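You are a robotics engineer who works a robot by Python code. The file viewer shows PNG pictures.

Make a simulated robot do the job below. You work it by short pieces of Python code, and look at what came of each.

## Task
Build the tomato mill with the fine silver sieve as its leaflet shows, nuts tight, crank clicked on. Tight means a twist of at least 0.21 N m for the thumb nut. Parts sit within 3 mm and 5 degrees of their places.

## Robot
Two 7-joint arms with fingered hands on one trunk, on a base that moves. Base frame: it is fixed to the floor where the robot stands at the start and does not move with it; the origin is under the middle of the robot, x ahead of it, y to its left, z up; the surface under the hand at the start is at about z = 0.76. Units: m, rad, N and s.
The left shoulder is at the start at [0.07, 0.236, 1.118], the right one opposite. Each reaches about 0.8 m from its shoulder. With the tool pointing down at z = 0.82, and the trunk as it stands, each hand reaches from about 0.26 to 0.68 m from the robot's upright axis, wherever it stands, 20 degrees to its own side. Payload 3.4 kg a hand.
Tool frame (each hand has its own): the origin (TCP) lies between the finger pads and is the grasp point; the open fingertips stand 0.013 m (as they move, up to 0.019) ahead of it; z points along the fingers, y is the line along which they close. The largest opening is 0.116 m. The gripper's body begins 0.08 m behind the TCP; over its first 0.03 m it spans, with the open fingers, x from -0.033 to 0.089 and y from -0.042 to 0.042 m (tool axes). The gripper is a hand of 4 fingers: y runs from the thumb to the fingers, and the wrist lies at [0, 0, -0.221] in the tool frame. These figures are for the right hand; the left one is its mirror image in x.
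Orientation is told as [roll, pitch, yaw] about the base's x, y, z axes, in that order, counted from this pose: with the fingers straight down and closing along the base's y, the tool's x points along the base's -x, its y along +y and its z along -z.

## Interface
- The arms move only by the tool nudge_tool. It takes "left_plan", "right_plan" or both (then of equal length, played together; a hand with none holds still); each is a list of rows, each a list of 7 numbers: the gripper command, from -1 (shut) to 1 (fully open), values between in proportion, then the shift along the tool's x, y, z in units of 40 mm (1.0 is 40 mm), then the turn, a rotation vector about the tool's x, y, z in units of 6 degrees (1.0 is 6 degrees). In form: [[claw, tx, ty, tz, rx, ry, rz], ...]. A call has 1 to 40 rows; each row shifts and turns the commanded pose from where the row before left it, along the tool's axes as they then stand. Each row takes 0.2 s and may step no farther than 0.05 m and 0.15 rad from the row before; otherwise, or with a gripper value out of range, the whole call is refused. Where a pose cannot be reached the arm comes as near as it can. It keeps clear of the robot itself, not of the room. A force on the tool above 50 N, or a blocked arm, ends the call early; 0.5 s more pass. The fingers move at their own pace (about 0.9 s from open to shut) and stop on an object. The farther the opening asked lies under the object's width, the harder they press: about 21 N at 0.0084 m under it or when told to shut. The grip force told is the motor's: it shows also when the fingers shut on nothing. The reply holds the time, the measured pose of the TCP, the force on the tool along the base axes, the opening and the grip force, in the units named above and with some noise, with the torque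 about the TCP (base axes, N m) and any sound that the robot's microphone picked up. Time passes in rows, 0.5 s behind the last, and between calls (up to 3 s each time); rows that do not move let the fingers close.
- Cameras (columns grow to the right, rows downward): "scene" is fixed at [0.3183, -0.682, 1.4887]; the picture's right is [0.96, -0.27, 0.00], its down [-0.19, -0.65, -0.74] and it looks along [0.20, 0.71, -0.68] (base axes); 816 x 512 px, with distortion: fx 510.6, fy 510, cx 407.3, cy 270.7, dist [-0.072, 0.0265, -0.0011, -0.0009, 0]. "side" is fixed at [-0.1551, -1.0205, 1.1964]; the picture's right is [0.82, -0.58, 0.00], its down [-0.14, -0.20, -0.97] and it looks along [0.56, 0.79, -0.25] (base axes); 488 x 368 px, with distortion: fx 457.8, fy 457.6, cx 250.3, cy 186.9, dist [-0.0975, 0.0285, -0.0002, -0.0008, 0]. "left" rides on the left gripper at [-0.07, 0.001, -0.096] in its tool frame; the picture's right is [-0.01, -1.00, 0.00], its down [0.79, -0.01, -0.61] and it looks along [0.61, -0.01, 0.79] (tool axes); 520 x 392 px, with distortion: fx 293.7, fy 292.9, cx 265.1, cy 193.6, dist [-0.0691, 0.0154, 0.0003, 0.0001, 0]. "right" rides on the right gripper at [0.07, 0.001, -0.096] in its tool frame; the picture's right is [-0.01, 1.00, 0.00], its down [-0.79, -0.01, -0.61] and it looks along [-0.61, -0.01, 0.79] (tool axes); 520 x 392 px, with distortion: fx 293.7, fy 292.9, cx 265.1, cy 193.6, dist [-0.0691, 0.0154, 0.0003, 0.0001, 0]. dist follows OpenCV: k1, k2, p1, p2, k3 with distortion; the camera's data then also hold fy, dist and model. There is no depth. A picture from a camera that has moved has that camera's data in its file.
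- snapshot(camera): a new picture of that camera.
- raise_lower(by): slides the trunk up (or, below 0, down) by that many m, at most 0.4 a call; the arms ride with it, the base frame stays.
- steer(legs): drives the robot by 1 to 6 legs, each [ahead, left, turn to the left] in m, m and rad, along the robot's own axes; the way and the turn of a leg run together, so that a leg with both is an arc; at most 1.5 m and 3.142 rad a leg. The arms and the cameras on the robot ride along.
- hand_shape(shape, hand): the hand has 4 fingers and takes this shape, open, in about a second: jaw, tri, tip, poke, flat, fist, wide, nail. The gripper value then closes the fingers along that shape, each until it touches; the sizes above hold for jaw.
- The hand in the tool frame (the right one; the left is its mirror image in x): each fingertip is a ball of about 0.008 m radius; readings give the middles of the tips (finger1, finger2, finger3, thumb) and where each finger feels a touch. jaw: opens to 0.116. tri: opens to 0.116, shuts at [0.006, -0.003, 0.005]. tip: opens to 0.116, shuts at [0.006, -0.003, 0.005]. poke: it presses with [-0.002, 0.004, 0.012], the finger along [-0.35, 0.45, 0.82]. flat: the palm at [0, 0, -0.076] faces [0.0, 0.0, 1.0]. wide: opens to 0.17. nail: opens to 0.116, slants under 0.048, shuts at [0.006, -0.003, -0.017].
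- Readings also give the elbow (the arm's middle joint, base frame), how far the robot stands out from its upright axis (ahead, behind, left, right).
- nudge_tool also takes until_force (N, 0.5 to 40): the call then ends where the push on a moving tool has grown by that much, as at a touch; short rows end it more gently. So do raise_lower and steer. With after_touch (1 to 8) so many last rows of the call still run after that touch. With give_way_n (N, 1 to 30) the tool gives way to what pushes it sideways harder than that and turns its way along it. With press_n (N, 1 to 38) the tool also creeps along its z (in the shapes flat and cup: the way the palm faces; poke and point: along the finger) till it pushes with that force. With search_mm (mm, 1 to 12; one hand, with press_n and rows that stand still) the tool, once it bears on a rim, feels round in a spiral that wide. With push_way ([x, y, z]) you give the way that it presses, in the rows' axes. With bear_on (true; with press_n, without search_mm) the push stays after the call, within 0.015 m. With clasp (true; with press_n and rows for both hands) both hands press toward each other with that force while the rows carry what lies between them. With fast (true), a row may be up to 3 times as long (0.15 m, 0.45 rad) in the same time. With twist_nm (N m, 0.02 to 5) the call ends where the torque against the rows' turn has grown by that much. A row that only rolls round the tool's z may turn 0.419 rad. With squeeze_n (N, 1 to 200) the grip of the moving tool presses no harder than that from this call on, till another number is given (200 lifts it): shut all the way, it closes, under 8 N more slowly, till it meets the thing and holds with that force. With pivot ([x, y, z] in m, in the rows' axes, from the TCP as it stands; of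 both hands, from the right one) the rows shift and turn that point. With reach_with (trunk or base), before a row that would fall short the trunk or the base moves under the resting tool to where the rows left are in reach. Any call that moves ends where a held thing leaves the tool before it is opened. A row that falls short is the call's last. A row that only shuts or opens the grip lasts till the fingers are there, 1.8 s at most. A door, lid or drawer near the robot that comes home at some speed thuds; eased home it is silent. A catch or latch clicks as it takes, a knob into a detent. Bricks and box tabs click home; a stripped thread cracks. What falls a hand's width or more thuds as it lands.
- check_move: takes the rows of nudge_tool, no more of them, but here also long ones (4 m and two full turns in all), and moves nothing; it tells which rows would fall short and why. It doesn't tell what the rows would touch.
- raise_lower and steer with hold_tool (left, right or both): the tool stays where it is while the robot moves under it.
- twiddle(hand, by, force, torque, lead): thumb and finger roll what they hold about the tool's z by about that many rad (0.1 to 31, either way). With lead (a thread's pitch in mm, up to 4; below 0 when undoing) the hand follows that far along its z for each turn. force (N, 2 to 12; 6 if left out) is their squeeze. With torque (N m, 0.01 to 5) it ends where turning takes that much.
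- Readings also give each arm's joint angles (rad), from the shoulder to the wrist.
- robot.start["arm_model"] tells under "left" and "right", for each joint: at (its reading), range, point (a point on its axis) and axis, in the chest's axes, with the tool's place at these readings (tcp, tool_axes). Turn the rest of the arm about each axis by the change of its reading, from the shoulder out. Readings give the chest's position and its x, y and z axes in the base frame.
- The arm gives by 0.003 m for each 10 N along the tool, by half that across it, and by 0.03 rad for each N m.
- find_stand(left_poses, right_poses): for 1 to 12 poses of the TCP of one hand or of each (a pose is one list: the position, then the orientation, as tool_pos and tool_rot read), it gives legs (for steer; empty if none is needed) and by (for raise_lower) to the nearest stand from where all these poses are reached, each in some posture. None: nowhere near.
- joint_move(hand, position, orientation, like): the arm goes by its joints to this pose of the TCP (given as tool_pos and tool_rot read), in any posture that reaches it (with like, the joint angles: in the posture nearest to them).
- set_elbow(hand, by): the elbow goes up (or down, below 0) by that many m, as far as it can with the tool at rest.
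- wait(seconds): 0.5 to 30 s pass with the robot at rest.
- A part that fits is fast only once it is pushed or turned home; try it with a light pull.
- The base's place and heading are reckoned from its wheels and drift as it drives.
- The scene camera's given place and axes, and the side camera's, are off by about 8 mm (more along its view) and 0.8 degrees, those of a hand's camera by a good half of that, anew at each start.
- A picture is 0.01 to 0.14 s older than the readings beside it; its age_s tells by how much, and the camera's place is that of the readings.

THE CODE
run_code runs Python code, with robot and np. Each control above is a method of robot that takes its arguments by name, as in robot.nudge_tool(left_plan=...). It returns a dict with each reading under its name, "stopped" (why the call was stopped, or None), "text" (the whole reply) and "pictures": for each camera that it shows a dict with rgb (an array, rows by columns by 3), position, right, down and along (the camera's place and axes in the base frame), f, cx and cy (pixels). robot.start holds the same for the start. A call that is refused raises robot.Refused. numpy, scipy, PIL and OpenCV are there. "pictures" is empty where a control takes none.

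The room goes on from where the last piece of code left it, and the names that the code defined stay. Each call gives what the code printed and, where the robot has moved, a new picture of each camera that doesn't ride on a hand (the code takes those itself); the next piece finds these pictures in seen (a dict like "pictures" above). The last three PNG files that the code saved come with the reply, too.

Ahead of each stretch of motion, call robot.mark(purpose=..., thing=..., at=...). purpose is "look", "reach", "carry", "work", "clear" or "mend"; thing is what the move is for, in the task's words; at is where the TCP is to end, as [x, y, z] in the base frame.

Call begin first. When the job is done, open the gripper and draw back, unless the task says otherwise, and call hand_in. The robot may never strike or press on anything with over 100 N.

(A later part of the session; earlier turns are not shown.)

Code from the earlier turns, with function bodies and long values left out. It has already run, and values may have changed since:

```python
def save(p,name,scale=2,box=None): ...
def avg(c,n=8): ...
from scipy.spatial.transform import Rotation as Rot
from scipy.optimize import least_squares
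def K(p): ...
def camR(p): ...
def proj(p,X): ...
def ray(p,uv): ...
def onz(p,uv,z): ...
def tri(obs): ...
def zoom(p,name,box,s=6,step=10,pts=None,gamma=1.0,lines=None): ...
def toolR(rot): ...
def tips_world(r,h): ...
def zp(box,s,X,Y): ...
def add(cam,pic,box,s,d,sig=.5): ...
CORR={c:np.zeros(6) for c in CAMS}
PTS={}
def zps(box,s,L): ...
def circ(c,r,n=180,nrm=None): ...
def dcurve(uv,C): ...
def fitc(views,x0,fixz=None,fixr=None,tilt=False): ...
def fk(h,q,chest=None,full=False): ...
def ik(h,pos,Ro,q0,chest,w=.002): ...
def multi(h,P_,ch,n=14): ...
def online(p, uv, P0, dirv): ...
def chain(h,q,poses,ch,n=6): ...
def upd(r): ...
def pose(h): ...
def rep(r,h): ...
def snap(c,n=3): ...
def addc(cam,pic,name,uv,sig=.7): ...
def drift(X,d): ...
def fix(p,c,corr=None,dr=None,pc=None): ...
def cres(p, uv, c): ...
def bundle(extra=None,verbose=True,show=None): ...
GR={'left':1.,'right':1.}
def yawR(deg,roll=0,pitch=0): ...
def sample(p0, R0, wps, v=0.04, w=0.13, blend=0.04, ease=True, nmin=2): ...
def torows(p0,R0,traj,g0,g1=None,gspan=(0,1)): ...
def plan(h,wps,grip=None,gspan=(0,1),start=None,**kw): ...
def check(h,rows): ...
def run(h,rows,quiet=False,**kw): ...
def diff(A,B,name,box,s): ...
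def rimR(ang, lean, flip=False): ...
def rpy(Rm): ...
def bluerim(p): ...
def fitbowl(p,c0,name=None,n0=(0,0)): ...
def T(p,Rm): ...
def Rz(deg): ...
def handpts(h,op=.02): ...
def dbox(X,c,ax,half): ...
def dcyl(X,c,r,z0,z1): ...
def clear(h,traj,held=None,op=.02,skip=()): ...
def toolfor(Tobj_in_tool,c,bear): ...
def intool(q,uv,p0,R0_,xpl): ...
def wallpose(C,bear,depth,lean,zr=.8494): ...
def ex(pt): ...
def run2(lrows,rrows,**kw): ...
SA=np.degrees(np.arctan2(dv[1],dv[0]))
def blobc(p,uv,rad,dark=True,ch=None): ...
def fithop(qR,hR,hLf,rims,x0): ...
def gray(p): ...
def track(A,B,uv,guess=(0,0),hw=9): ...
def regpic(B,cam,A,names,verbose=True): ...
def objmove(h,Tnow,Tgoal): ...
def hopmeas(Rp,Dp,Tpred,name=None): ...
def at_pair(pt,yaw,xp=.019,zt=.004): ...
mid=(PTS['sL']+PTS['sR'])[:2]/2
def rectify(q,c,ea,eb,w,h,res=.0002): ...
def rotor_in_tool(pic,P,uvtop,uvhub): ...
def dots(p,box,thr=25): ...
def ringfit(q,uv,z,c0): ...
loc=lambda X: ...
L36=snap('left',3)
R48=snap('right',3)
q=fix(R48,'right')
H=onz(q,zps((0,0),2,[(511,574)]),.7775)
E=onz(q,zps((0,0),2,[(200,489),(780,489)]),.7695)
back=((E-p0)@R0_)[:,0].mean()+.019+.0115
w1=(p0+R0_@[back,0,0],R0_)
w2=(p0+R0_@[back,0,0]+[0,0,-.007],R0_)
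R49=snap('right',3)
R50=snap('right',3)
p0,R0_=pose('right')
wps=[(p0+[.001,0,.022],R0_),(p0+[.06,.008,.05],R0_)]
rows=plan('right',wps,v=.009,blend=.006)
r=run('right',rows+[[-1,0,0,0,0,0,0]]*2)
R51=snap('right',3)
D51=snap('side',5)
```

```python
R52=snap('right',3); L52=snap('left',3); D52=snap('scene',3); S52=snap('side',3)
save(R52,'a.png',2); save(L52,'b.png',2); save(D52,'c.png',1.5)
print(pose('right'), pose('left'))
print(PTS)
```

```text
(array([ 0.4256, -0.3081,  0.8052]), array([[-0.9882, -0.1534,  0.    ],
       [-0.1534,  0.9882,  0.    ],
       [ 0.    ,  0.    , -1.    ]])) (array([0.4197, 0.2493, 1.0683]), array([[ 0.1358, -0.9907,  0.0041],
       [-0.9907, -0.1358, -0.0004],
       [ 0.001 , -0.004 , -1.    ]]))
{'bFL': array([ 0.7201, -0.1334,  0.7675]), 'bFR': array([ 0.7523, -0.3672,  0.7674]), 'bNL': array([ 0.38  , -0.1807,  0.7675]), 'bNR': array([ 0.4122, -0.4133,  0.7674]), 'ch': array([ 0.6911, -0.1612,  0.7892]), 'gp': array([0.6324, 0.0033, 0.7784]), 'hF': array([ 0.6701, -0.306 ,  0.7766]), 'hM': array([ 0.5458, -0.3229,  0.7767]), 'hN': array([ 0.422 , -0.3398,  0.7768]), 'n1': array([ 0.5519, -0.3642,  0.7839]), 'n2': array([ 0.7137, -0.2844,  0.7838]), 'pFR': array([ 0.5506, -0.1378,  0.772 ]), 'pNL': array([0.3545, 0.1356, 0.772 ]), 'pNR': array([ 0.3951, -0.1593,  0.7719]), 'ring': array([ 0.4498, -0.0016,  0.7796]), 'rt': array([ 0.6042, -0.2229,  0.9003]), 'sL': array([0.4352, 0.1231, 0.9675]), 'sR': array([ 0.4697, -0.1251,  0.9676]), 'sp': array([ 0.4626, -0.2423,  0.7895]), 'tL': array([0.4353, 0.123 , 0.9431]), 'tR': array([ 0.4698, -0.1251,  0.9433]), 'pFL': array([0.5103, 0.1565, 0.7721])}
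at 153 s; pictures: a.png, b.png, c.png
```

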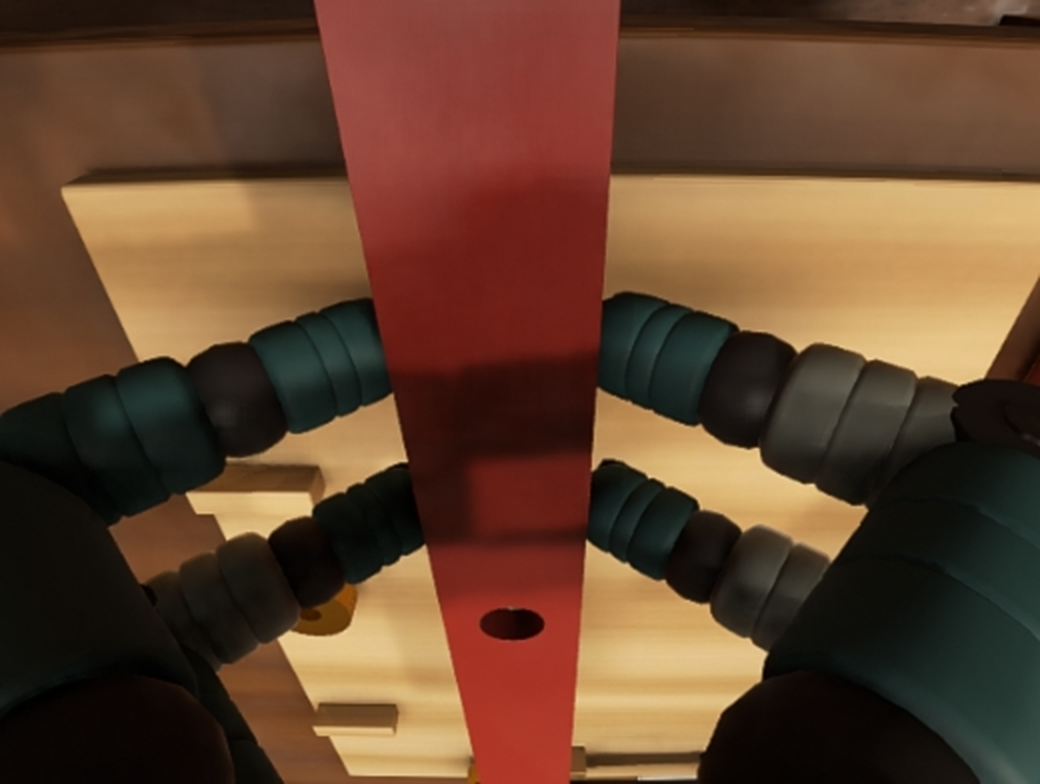

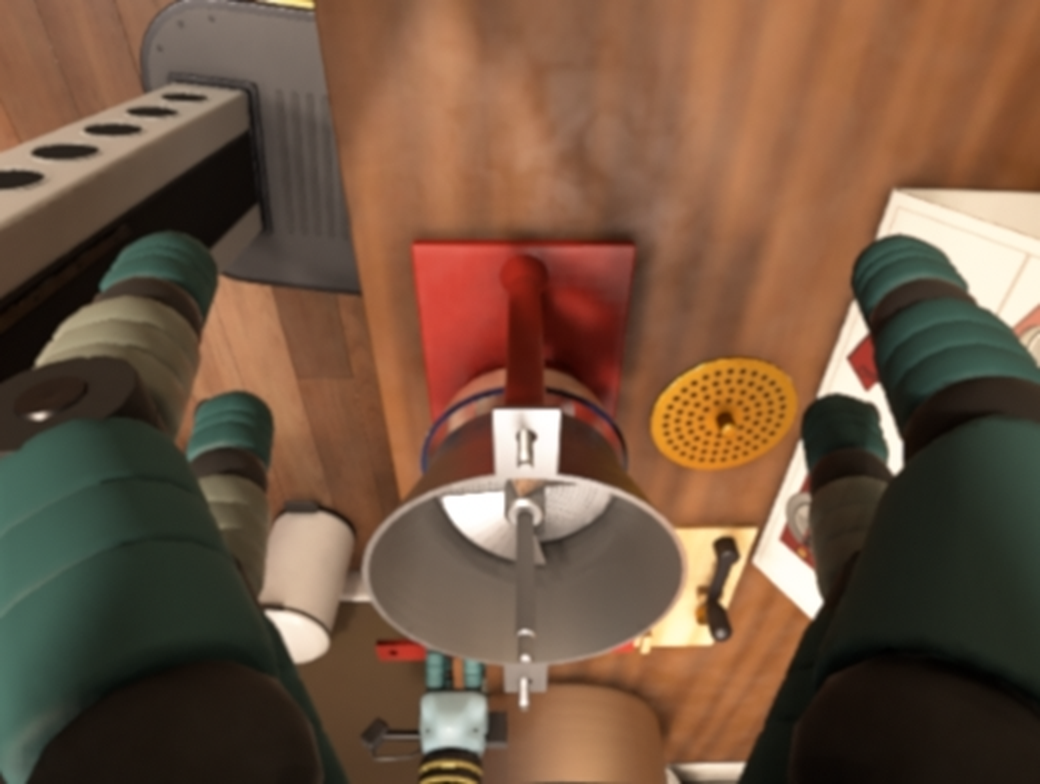

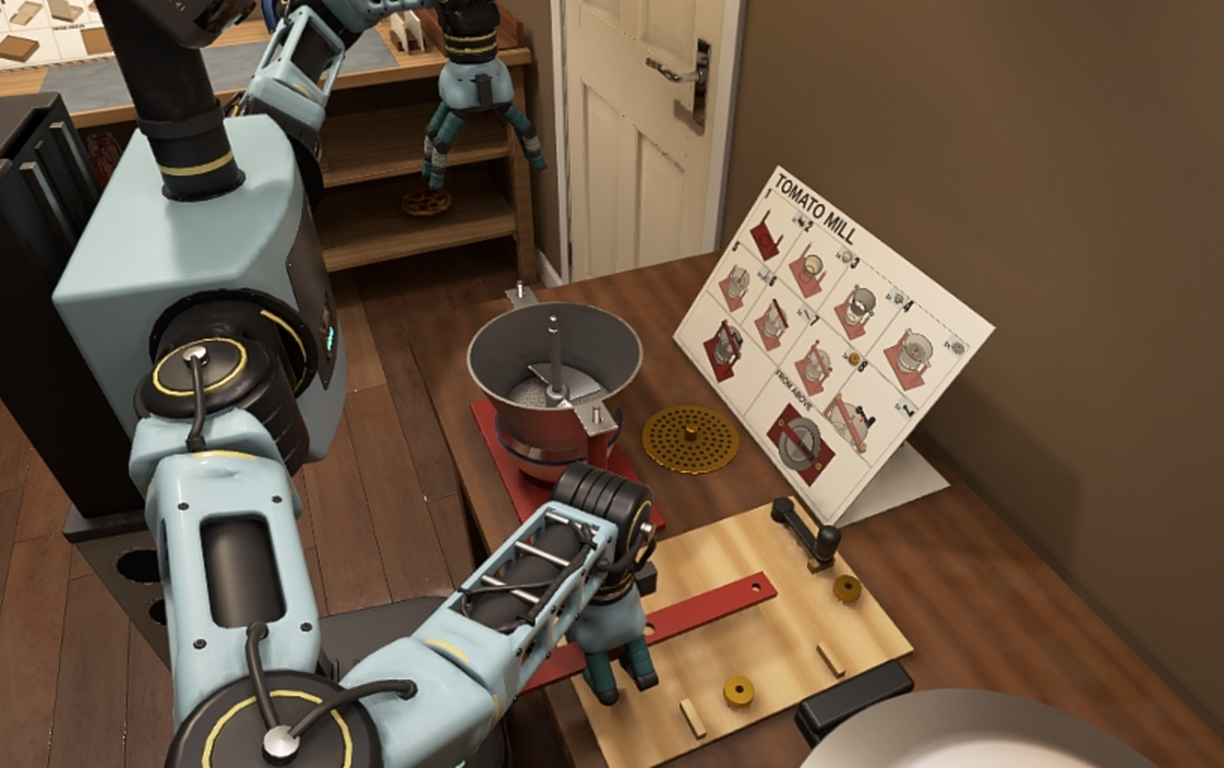

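```python
zoom(D52,'a.png',(340,365,530,470),6,10)
zoom(S52,'b.png',(200,150,340,290),8,10)
zoom(L52,'c.png',(180,290,340,370),7,10)
print(CORR)
```

```text
{'scene': array([-0.0081,  0.0006,  0.0119,  0.0085, -0.0021,  0.0018]), 'side': array([-0.0074, -0.0034, -0.0059,  0.0011, -0.0007, -0.0046]), 'left': array([-0.0019, -0.0046, -0.0072, -0.002 ,  0.0005,  0.0058]), 'right': array([-0.0051,  0.0043, -0.0097,  0.005 , -0.0008,  0.005 ])}
at 153 s; pictures: a.png, b.png, c.png
```

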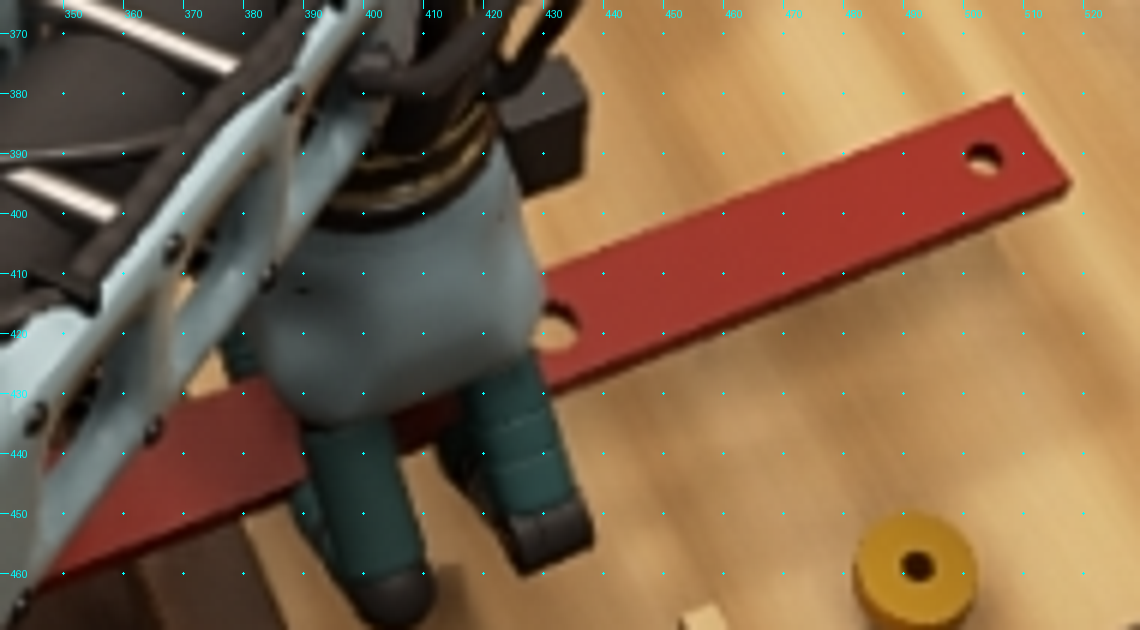

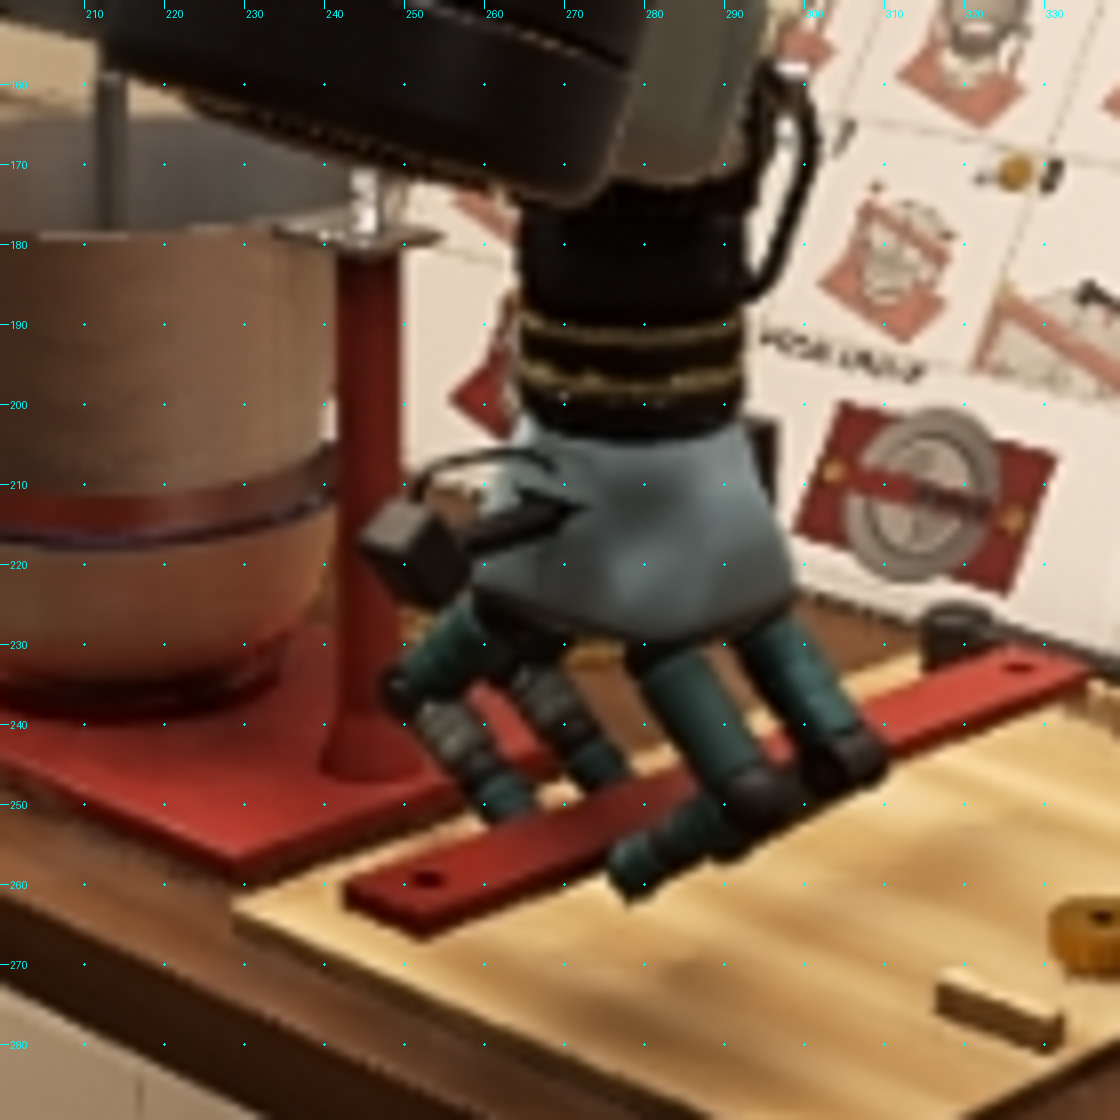

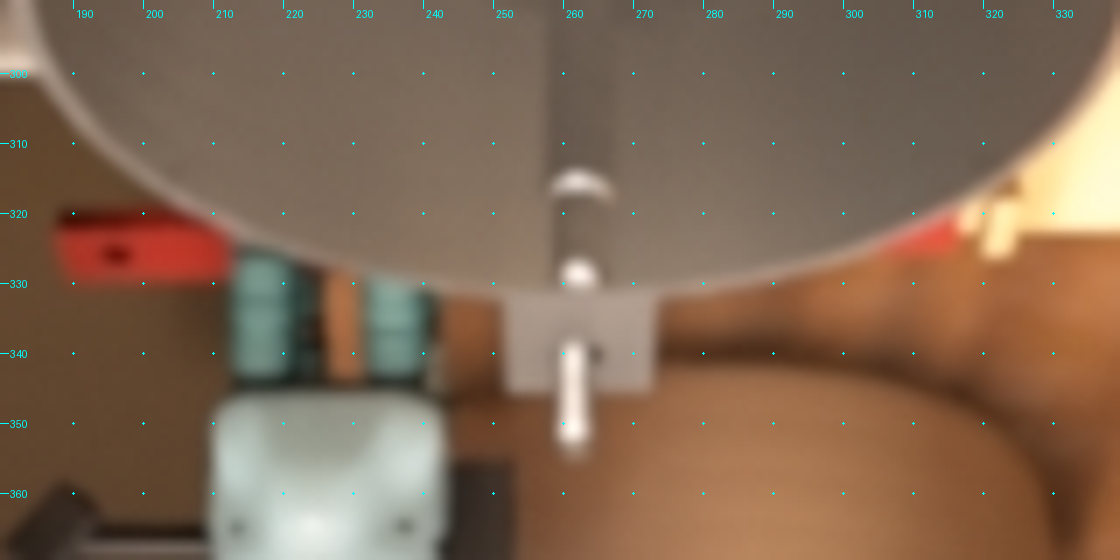

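```python
def redness(p):
    a=p['rgb'].astype(float); return (a[...,0]-a[...,1])/(a.sum(2)+30)
def baredges(p,rows,xr=(120,400),th=None):
    g=redness(p); Ls=[];Rs=[]
    for v in rows:
        r=g[v]; 
        # centre guess: highest redness
        from scipy.ndimage import uniform_filter1d
        rs=uniform_filter1d(r,15); c=xr[0]+np.argmax(rs[xr[0]:xr[1]])
        d=np.gradient(uniform_filter1d(r,2))
        # walk outward till redness falls
        t=r[c]*.62
        i=c
        while r[i]>t and i>2: i-=1
        j=c
        while r[j]>t and j<517: j+=1
        Ls.append((i+(t-r[i])/(r[i+1]-r[i]),v)); Rs.append((j-(t-r[j])/(r[j-1]-r[j]),v))
    return np.array(Ls),np.array(Rs)
zoom(R52,'a.png',(200,260,320,392),8,10,gamma=.7)
eL,eR=baredges(R52,list(range(95,390,8)))
print(np.c_[eL,eR[:,0]].round(1))
zoom(R52,'b.png',(120,0,380,392),3,0,pts=np.r_[eL,eR])
```

```text
[[176.   95.  303.4]
 [177.5 103.  303.1]
 [178.9 111.  302.7]
 [180.6 119.  302.3]
 [181.8 127.  302.1]
 [183.3 135.  301.5]
 [184.8 143.  301.1]
 [184.8 151.  302.3]
 [187.2 159.  300.5]
 [189.9 167.  299.5]
 [192.  175.  298.7]
 [193.6 183.  298. ]
 [195.3 191.  297.6]
 [196.9 199.  296.9]
 [198.7 207.  296.6]
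 [200.5 215.  295.8]
 [202.1 223.  295.6]
 [203.8 231.  295. ]
 [205.8 239.  296.3]
 [205.7 247.  294. ]
 [209.6 255.  294.2]
 [211.9 263.  292.8]
 [212.4 271.  291.8]
 [214.5 279.  291.4]
 [216.2 287.  290.9]
 [217.8 295.  290.6]
 [219.6 303.  253.8]
 [221.5 311.  289.6]
 [223.9 319.  264.4]
 [225.3 327.  288.1]
 [226.8 335.  287.7]
 [228.8 343.  287.1]
 [230.7 351.  286.3]
 [232.3 359.  285.9]
 [234.4 367.  285.3]
 [236.1 375.  285.8]
 [236.3 383.  285.1]]
at 153 s; pictures: a.png, b.png
```

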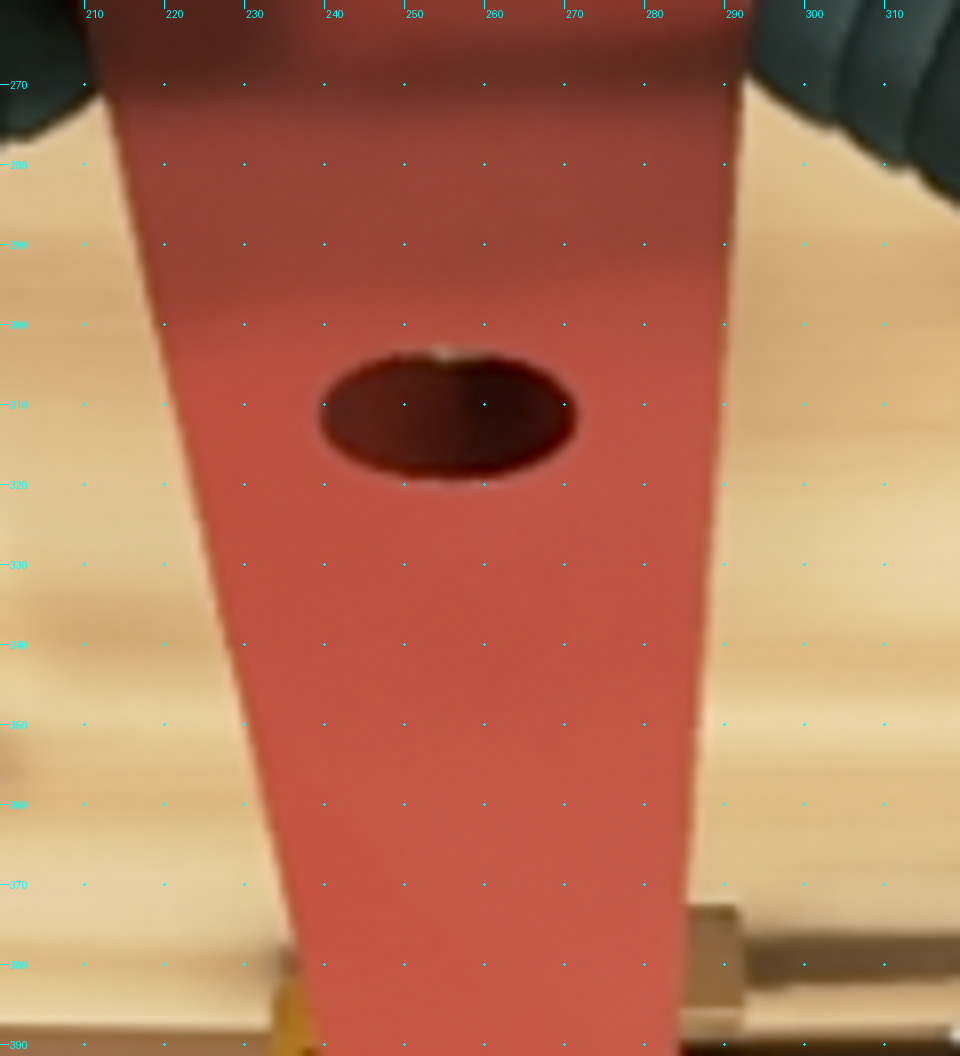

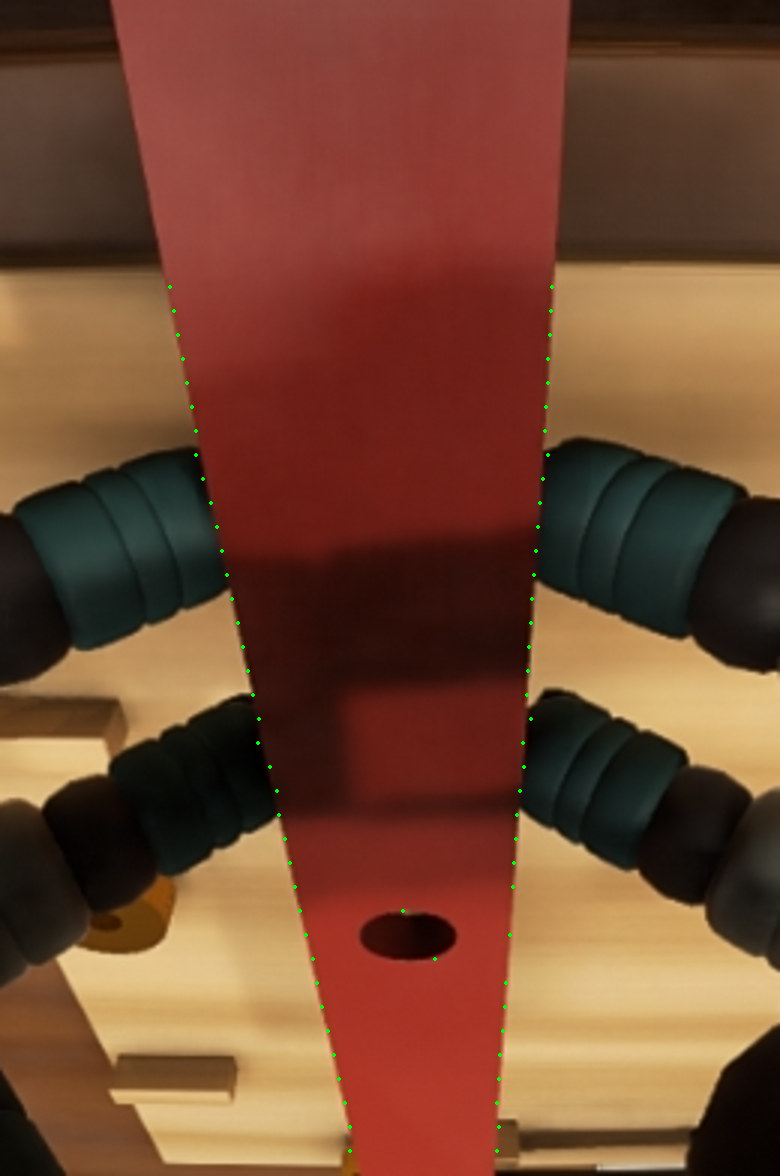

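```python
def barT(x): return T(x[:3],Rz(np.degrees(x[3]))@Rot.from_rotvec([x[4],x[5],0]).as_matrix())
def bp(x,P): M=barT(x); return np.atleast_2d(P)@M[:3,:3].T+M[:3,3]
qR,qD,qS,qL=fix(R52,'right'),fix(D52,'scene'),fix(S52,'side'),fix(L52,'left')
obs=[(qD,[.125,0,0],zp((340,365),6,984,159)),(qD,[0,0,0],zp((340,365),6,555,326)),(qD,[.14,.015,0],zp((340,365),6,1010,96)),(qD,[.14,-.015,0],zp((340,365),6,1071,182)),
(qS,[-.125,0,0],zp((200,150),8,428,880)),(qS,[.125,0,0],zp((200,150),8,1019,667)),(qL,[-.125,0,0],zp((180,290),7,117,254)),(qR,[0,0,0],zp((200,260),8,449,416))]
ok=np.array([i for i in range(len(eL)) if eL[i,1] not in (151,159,239,247,255,303,319,375,383)])
def res(x,w=1):
    r=[(proj(p,bp(x,P))[0]-uv)*(1 if p is not qR else 1) for p,P,uv in obs]
    t=np.linspace(-.12,.13,400)
    r.append(w*.3*dcurve(eL[ok],proj(qR,bp(x,np.c_[t,0*t-.015,0*t])))); r.append(w*.3*dcurve(eR[ok],proj(qR,bp(x,np.c_[t,0*t+.015,0*t]))))
    return np.concatenate(r)
s=least_squares(res,[.473,-.301,.829,.154,0,0],x_scale=.001,loss='soft_l1'); print(s.x,s.fun[:16].round(1),np.abs(s.fun[16:]).max())
p0,R0=pose('right'); Tb=np.linalg.inv(T(p0,R0))@barT(s.x); print(Tb.round(4))
print('far hole tri',tri([(qD,obs[0][2]),(qS,obs[5][2])])); print('near',tri([(qS,obs[4][2]),(qL,obs[6][2])])); print('centre',tri([(qD,obs[1][2]),(qR,obs[7][2])]))
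zoom(D52,'a.png',(335,180,410,290),10,10)
zoom(L52,'b.png',(235,195,290,360),7,10)
```

```text
[ 0.4762 -0.3005  0.8272  0.1511 -0.025   0.0279] [ 0.6 -0.5  0.  -0.7 -0.7 -0.2 -0.5 -0.3  0.5 -0.5  0.2  0.   0.4  0.8 -0.3 -0.5] 0.33939060334248233
[[-0.9996 -0.0026 -0.028  -0.0512]
 [-0.0033  0.9997  0.0249 -0.0003]
 [ 0.0279  0.025  -0.9993 -0.022 ]
 [ 0.      0.      0.      1.    ]]
far hole tri (array([ 0.5982, -0.2827,  0.8243]), [array([-0., -0.]), array([0., 0.])])
near (array([ 0.3518, -0.3186,  0.8294]), [array([-0.1,  0. ]), array([0.1, 0.1])])
centre (array([ 0.4761, -0.3009,  0.827 ]), [array([-0. , -0.4]), array([-1.1, -0.9])])
at 153 s; pictures: a.png, b.png
```

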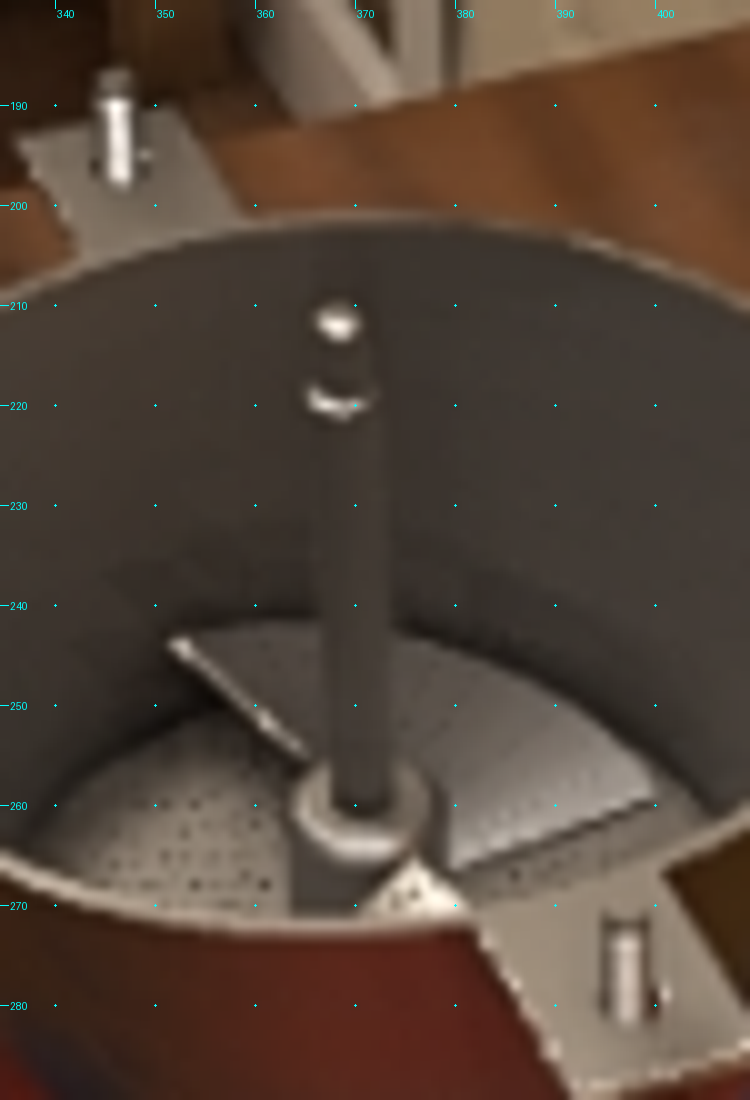

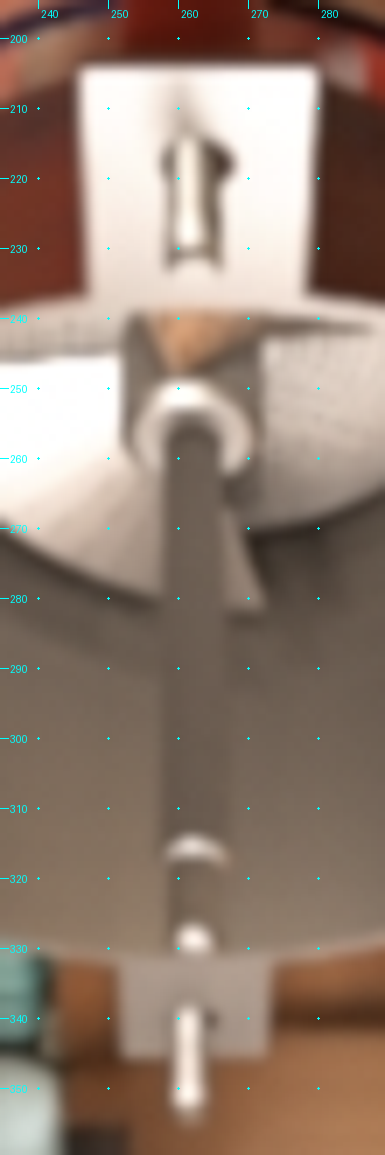

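```python
qL=regpic(L52,'left',L36,['sL','sR','pNL','pFL','gp'])
X,e=tri([(qD,(368.3,211.7)),(qL,(262.1,328.8))]); print('shaft top',X,e); SH=X
print(proj(qD,PTS['sL']),proj(qD,PTS['sR']),proj(qL,PTS['sL']),proj(qL,PTS['sR']))
Tb_use=np.linalg.inv(T(p0,R0))@barT([.4762,-.3006,.8271,.149,-.015,.022])
heldb=np.array([list((Tb_use@[x,y,-.004,1])[:3])+[.006] for x in np.linspace(-.136,.136,19) for y in (-.011,.011)])
pg,Rg=toolfor(Tb_use,[mid[0],mid[1],1.013],SA); print(pg,rpy(Rg))
wps=[([.432,-.30,.90],yawR(12)),([.445,-.235,.99],yawR(45)),([pg[0],pg[1]-.02,pg[2]+.012],Rg@Rot.from_rotvec([0,0,.1]).as_matrix()),(pg,Rg)]
tr=sample(p0,R0,wps,v=.035,w=.11); clear('right',tr,heldb,.03)
rows=plan('right',wps,v=.035,w=.11); print(len(rows)); check('right',rows)
```

```text
reg 4 [-0.0001 -0.0008 -0.0012 -0.0001 -0.0001 -0.0001] 0.28
shaft top [0.453  0.0004 0.9941] [array([-0.2,  0.1]), array([0.3, 0.1])]
[[345.4293 187.5873]] [[397.1531 271.0465]] [[261.3835 233.2897]] [[261.7921 354.5178]]
[ 0.459  -0.0513  0.99  ] [ 0.0149 -0.0221  1.7123]
clear {'postL': (0.035, 18), 'postR': (0.015, 13), 'leaflet': (0.156, 0), 'hopper': (0.027, 18), 'cooker': (0.119, 2), 'rotor': (0.007, 18)}
19
check: every row is in reach
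right fingertips at the last pose, as now bent (base frame): [[0.442, -0.073, 1.008], [0.436, -0.036, 1.008], [0.476, -0.03, 1.008], [0.481, -0.068, 1.007]]
at 153 s; pictures: scene, side
```

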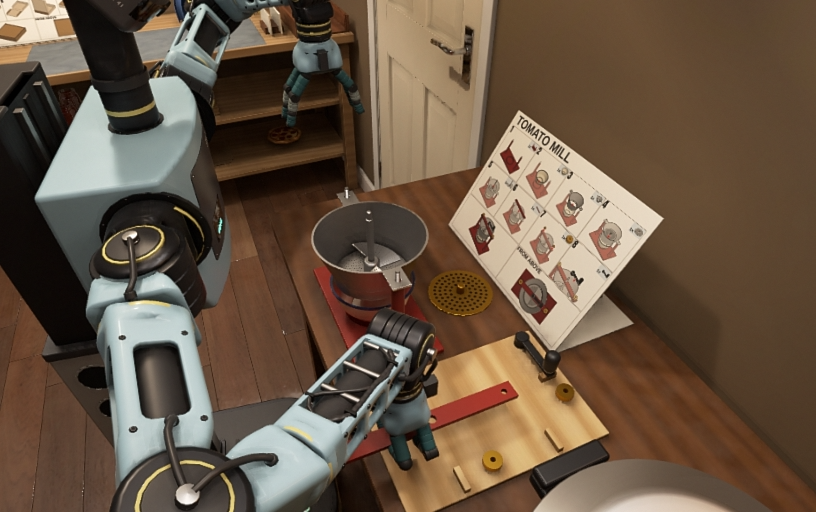

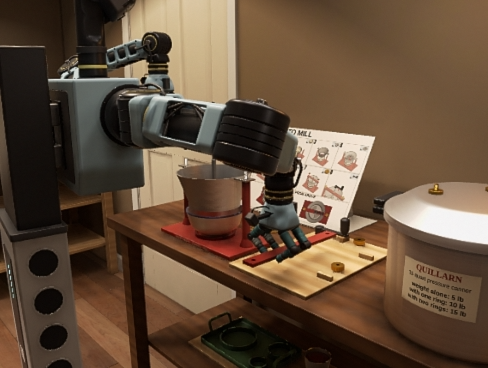

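```python
pg,Rg=toolfor(Tb_use,[SH[0],SH[1]-.0005,1.014],SA)
wps=[([.432,-.30,.90],yawR(12)),([.445,-.24,1.0],yawR(45)),([pg[0],pg[1]-.025,pg[2]+.014],Rg@Rot.from_rotvec([0,0,.12]).as_matrix()),(pg,Rg)]
tr=sample(p0,R0,wps,v=.033,w=.10); clear('right',tr,heldb,.03)
rows=plan('right',wps,v=.033,w=.10)
robot.mark(purpose='carry',thing='cross bar',at=[float(x) for x in pg])
r=run('right',rows)
R53=snap('right',3); L53=snap('left',3); D53=snap('scene',3); S53=snap('side',3)
save(R53,'a.png',2); zoom(L53,'b.png',(200,190,330,392),6,10); zoom(D53,'c.png',(310,140,450,310),7,10)
print(pg,rpy(Rg))
```

```text
clear {'postL': (0.036, 19), 'postR': (0.021, 14), 'leaflet': (0.156, 0), 'hopper': (0.028, 19), 'cooker': (0.119, 2), 'rotor': (0.007, 19)}
t 157.2 stopped: None
   tool_pos [0.4601, -0.0504, 0.9928]
   tool_rot [0.015, -0.018, 1.712]
   contact_force [0.4, 0.1, -2.1]
   ft_torque [-0.09, 0.0, 0.02]
   opening 0.0252
   gripper_force 13.8
   joint angles [1.866, 0.546, -1.569, 2.028, 1.883, -1.583, -1.798]
  + right_touch [[0.0184, 0.0151, -0.0179], [-0.0178, 0.0139, -0.0184], [-0.0186, -0.015, -0.0179], [0.0186, -0.0151, -0.0181]]
  + right joints allow a turn about the tool's z of [5.411, -1.222]
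[ 0.4594 -0.0504  0.991 ] [ 0.0149 -0.0221  1.7123]
at 157 s; pictures: scene, side, a.png, b.png, c.png
```

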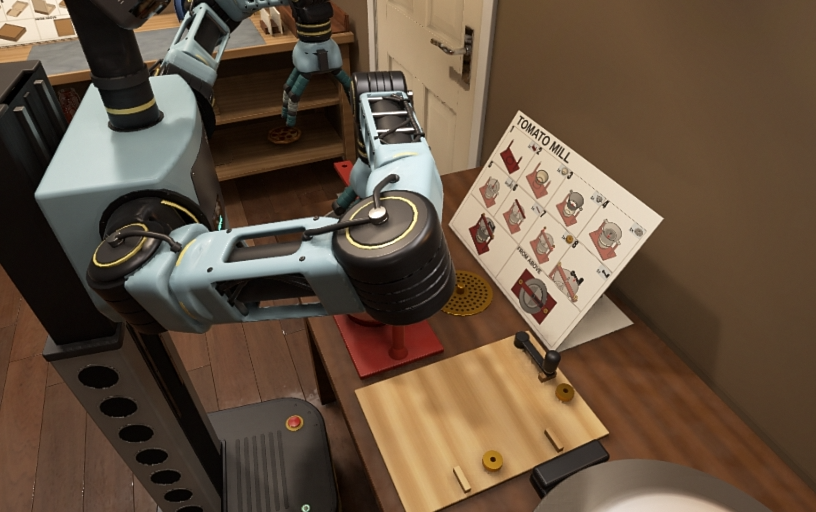

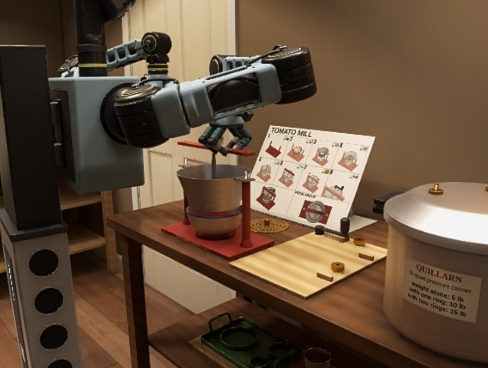

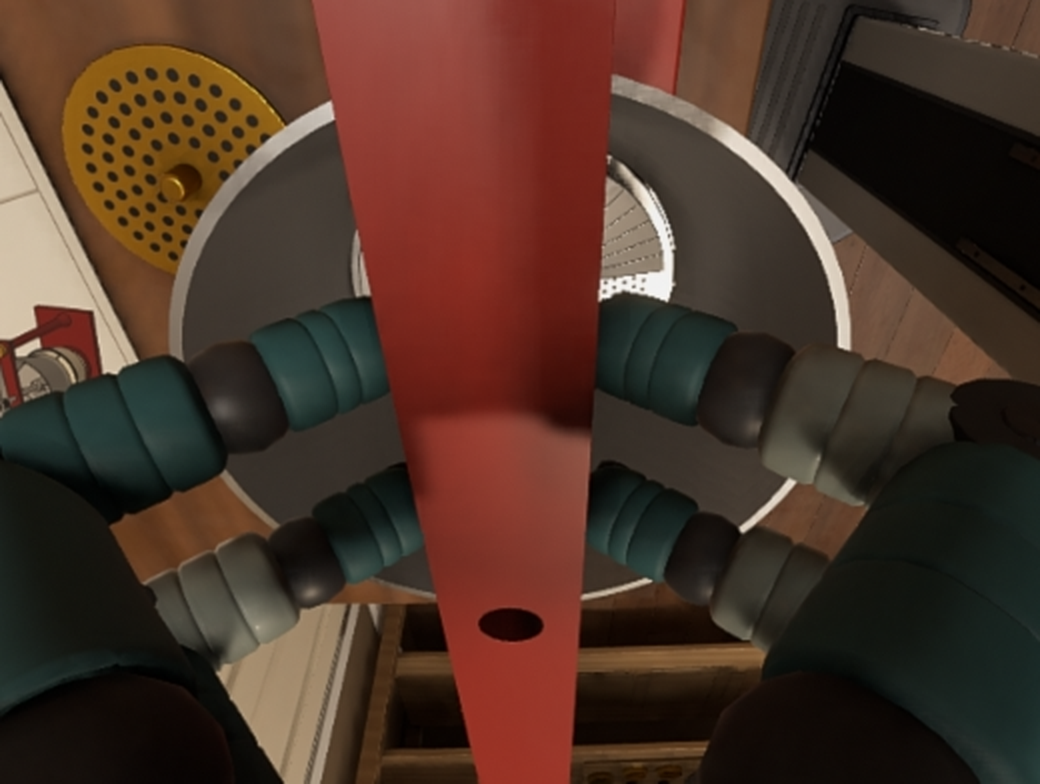

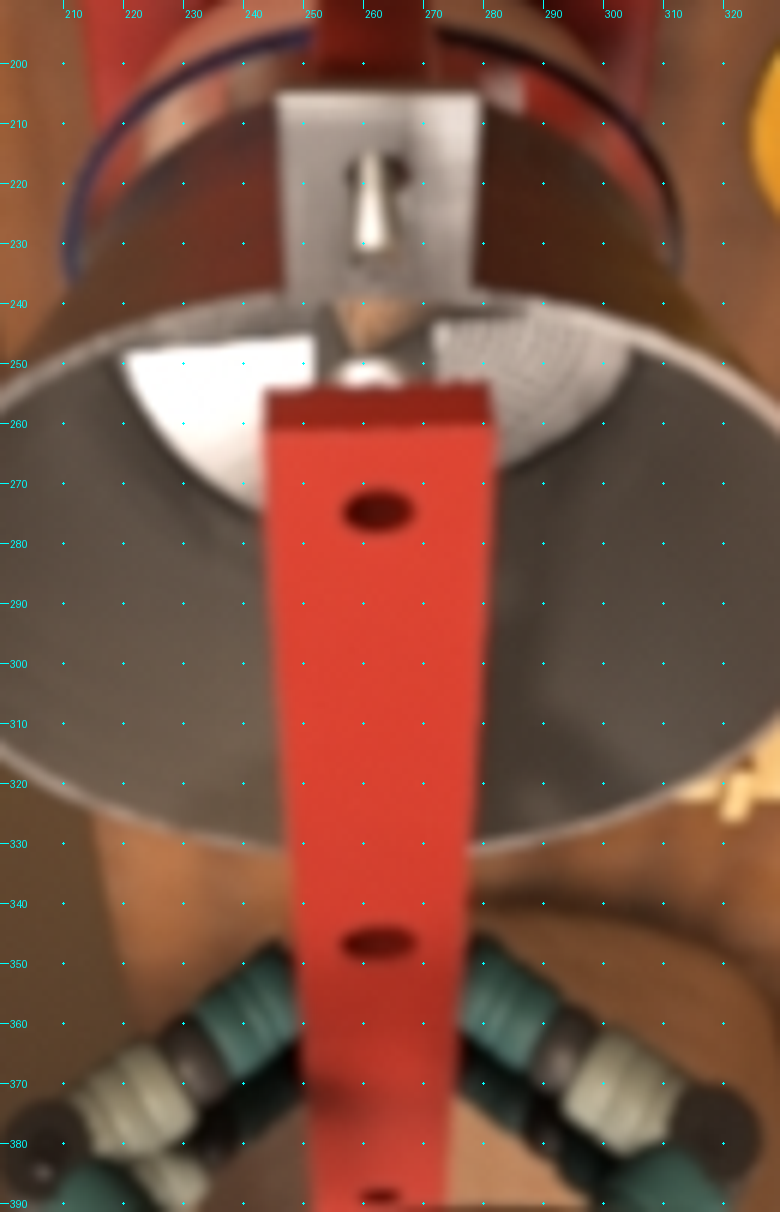

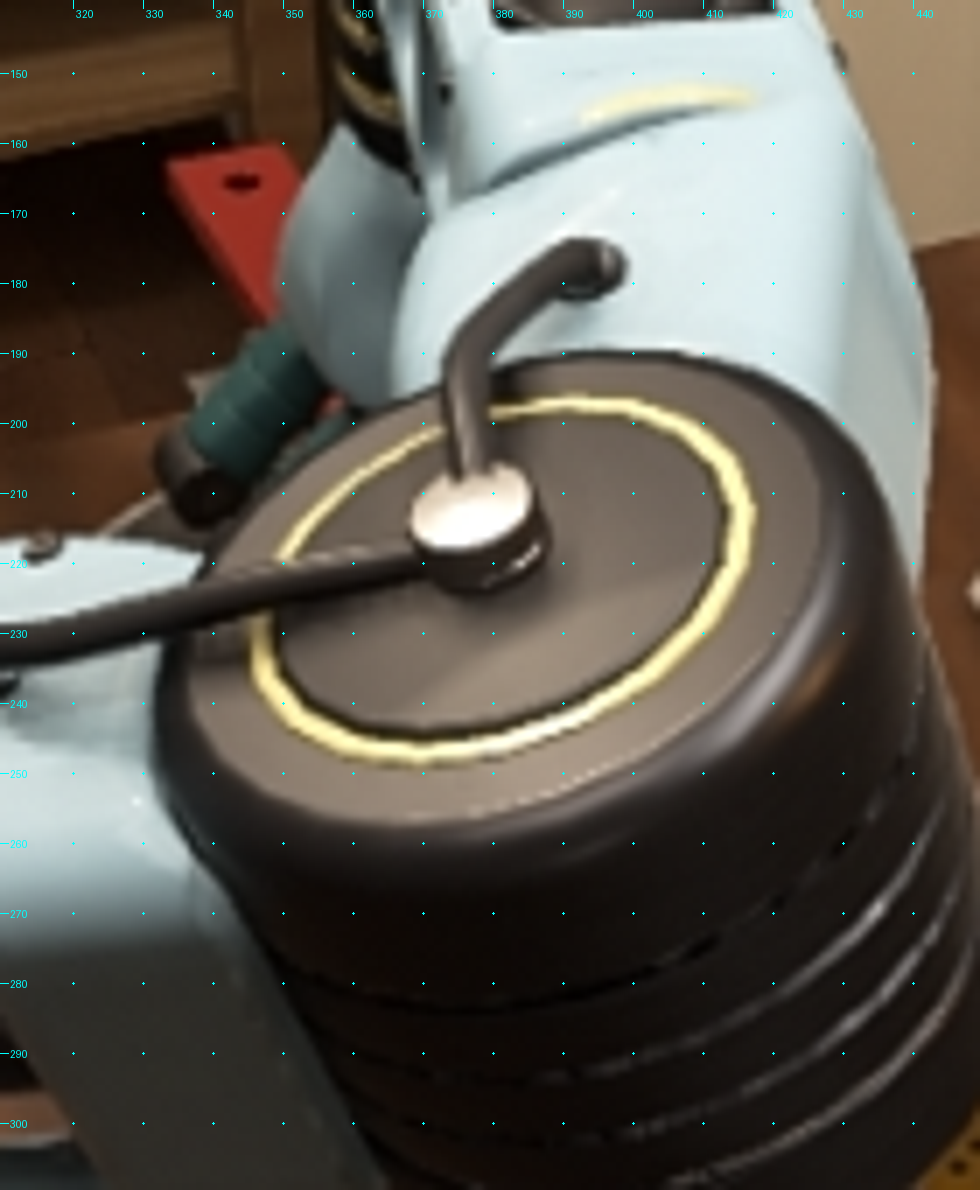

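```python
zoom(S53,'a.png',(165,125,270,195),11,10)
zoom(S52,'b.png',(165,125,270,195),11,10)
qL=regpic(L53,'left',L36,['pNL','pFL','gp','ch',[.435,.143,.947]]); qR=fix(R53,'right'); qD=fix(D53,'scene'); qS=fix(S53,'side')
hl=blobc(L53,zp((200,190),6,378,511),(8,5),ch=0); hc=blobc(L53,zp((200,190),6,378,943),(8,4),ch=0); hr=zp((200,190),6,379,1196)
print(hl,hc,hr)
hD=blobc(D53,zp((310,140),7,241,182),(4,2.5),ch=0); print(hD)
hRc=blobc(R53,(255,311.5),(20,11),ch=0); print(hRc, blobc(R52,(255,311.5),(20,11),ch=0))
print(tri([(qL,hl),(qD,hD)]),tri([(qL,hc),(qR,hRc)]))
p1,R1=pose('right'); M=T(p1,R1)@Tb_use; print([ (M@[x,0,0,1])[:3] for x in (.125,0,-.125)])
```

```text
reg 5 [-0.0007  0.0002 -0.0012  0.0008 -0.0006  0.0002] 0.17
[262.4805 274.7607] [262.5641 347.0589] (262.6666666666667, 388.83333333333337)
[344.0607 165.6269]
[255.1337 311.6873] [256.0015 311.3733]
(array([0.4362, 0.1238, 1.0135]), [array([-0.1, -0. ]), array([ 0., -0.])]) (array([ 0.4538, -0.0004,  1.0139]), [array([0.1, 0. ]), array([ 0.4, -0. ])])
[array([0.4366, 0.1238, 1.0151]), array([ 0.4536, -0.0001,  1.0156]), array([ 0.4706, -0.1239,  1.0161])]
at 157 s; pictures: a.png, b.png
```

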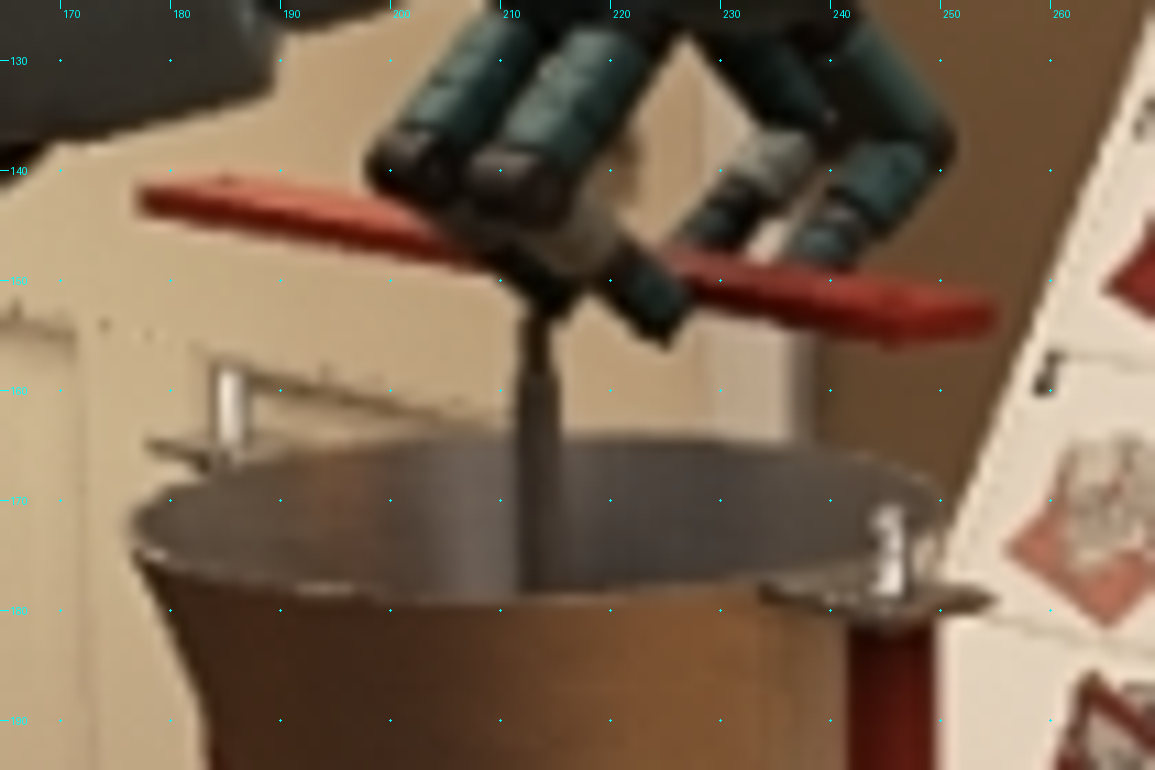

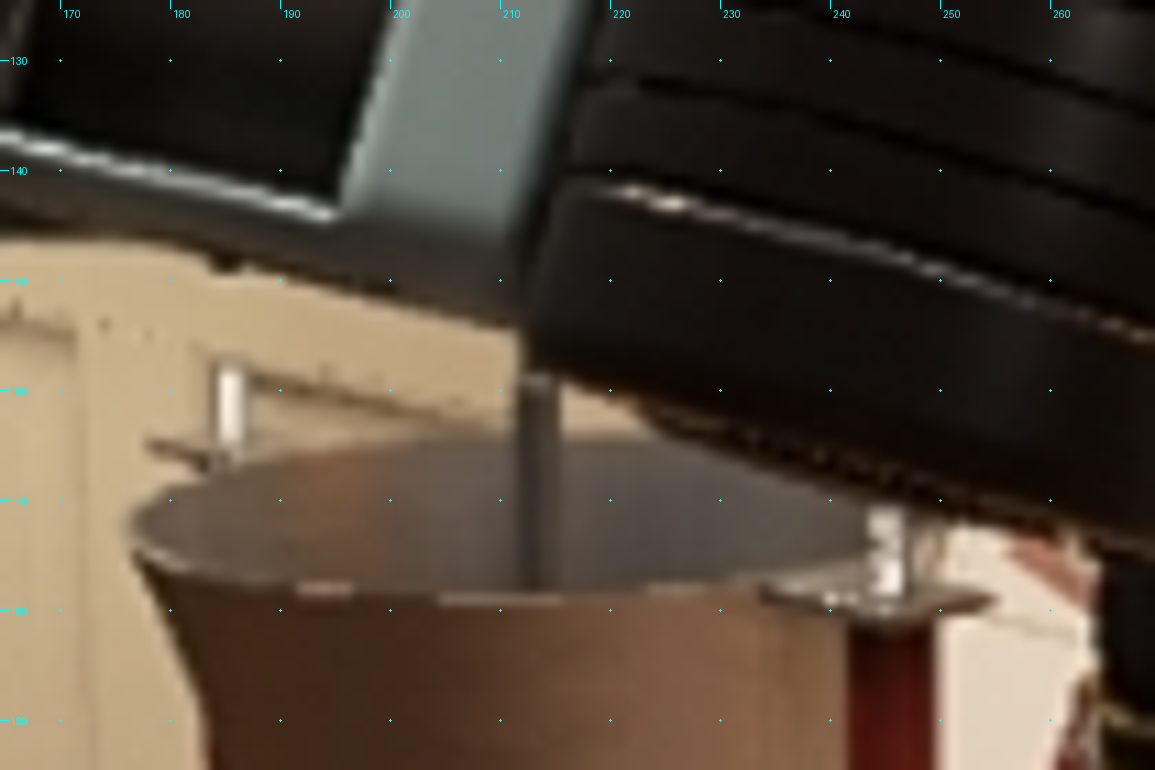

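```python
p1,R1=pose('right')
d=np.array([-.001,.0001,0]); pa=p1+d+[0,0,-.009]; pb=p1+d+[0,-.0002,-.0350]
robot.mark(purpose='carry',thing='cross bar',at=[float(x) for x in pb])
rows=plan('right',[(pa,R1),(pb,R1)],v=.004,blend=.002,ease=False); print(len(rows))
r=run('right',rows,until_force=3)
R54=snap('right',3); L54=snap('left',3); S54=snap('side',3); D54=snap('scene',3)
zoom(R54,'a.png',(200,260,320,392),6,10,gamma=.7); zoom(L54,'b.png',(220,190,305,385),6,10); zoom(S54,'c.png',(165,125,270,195),11,10)
```

```text
9
t 160.2 stopped: None
   tool_pos [0.4593, -0.051, 0.9559]
   tool_rot [0.013, -0.022, 1.711]
   contact_force [0.1, 0.4, -2.2]
   ft_torque [-0.1, 0.0, 0.02]
   opening 0.0257
   gripper_force 13.3
   joint angles [1.833, 0.555, -1.639, 2.066, 1.815, -1.51, -1.787]
  + right_touch [[0.0185, 0.0153, -0.0176], [-0.0194, 0.0143, -0.0177], [-0.0191, -0.0155, -0.0184], [0.0184, -0.0148, -0.0172]]
  + right joints allow a turn about the tool's z of [5.411, -1.222]
at 160 s; pictures: scene, side, a.png, b.png, c.png
```

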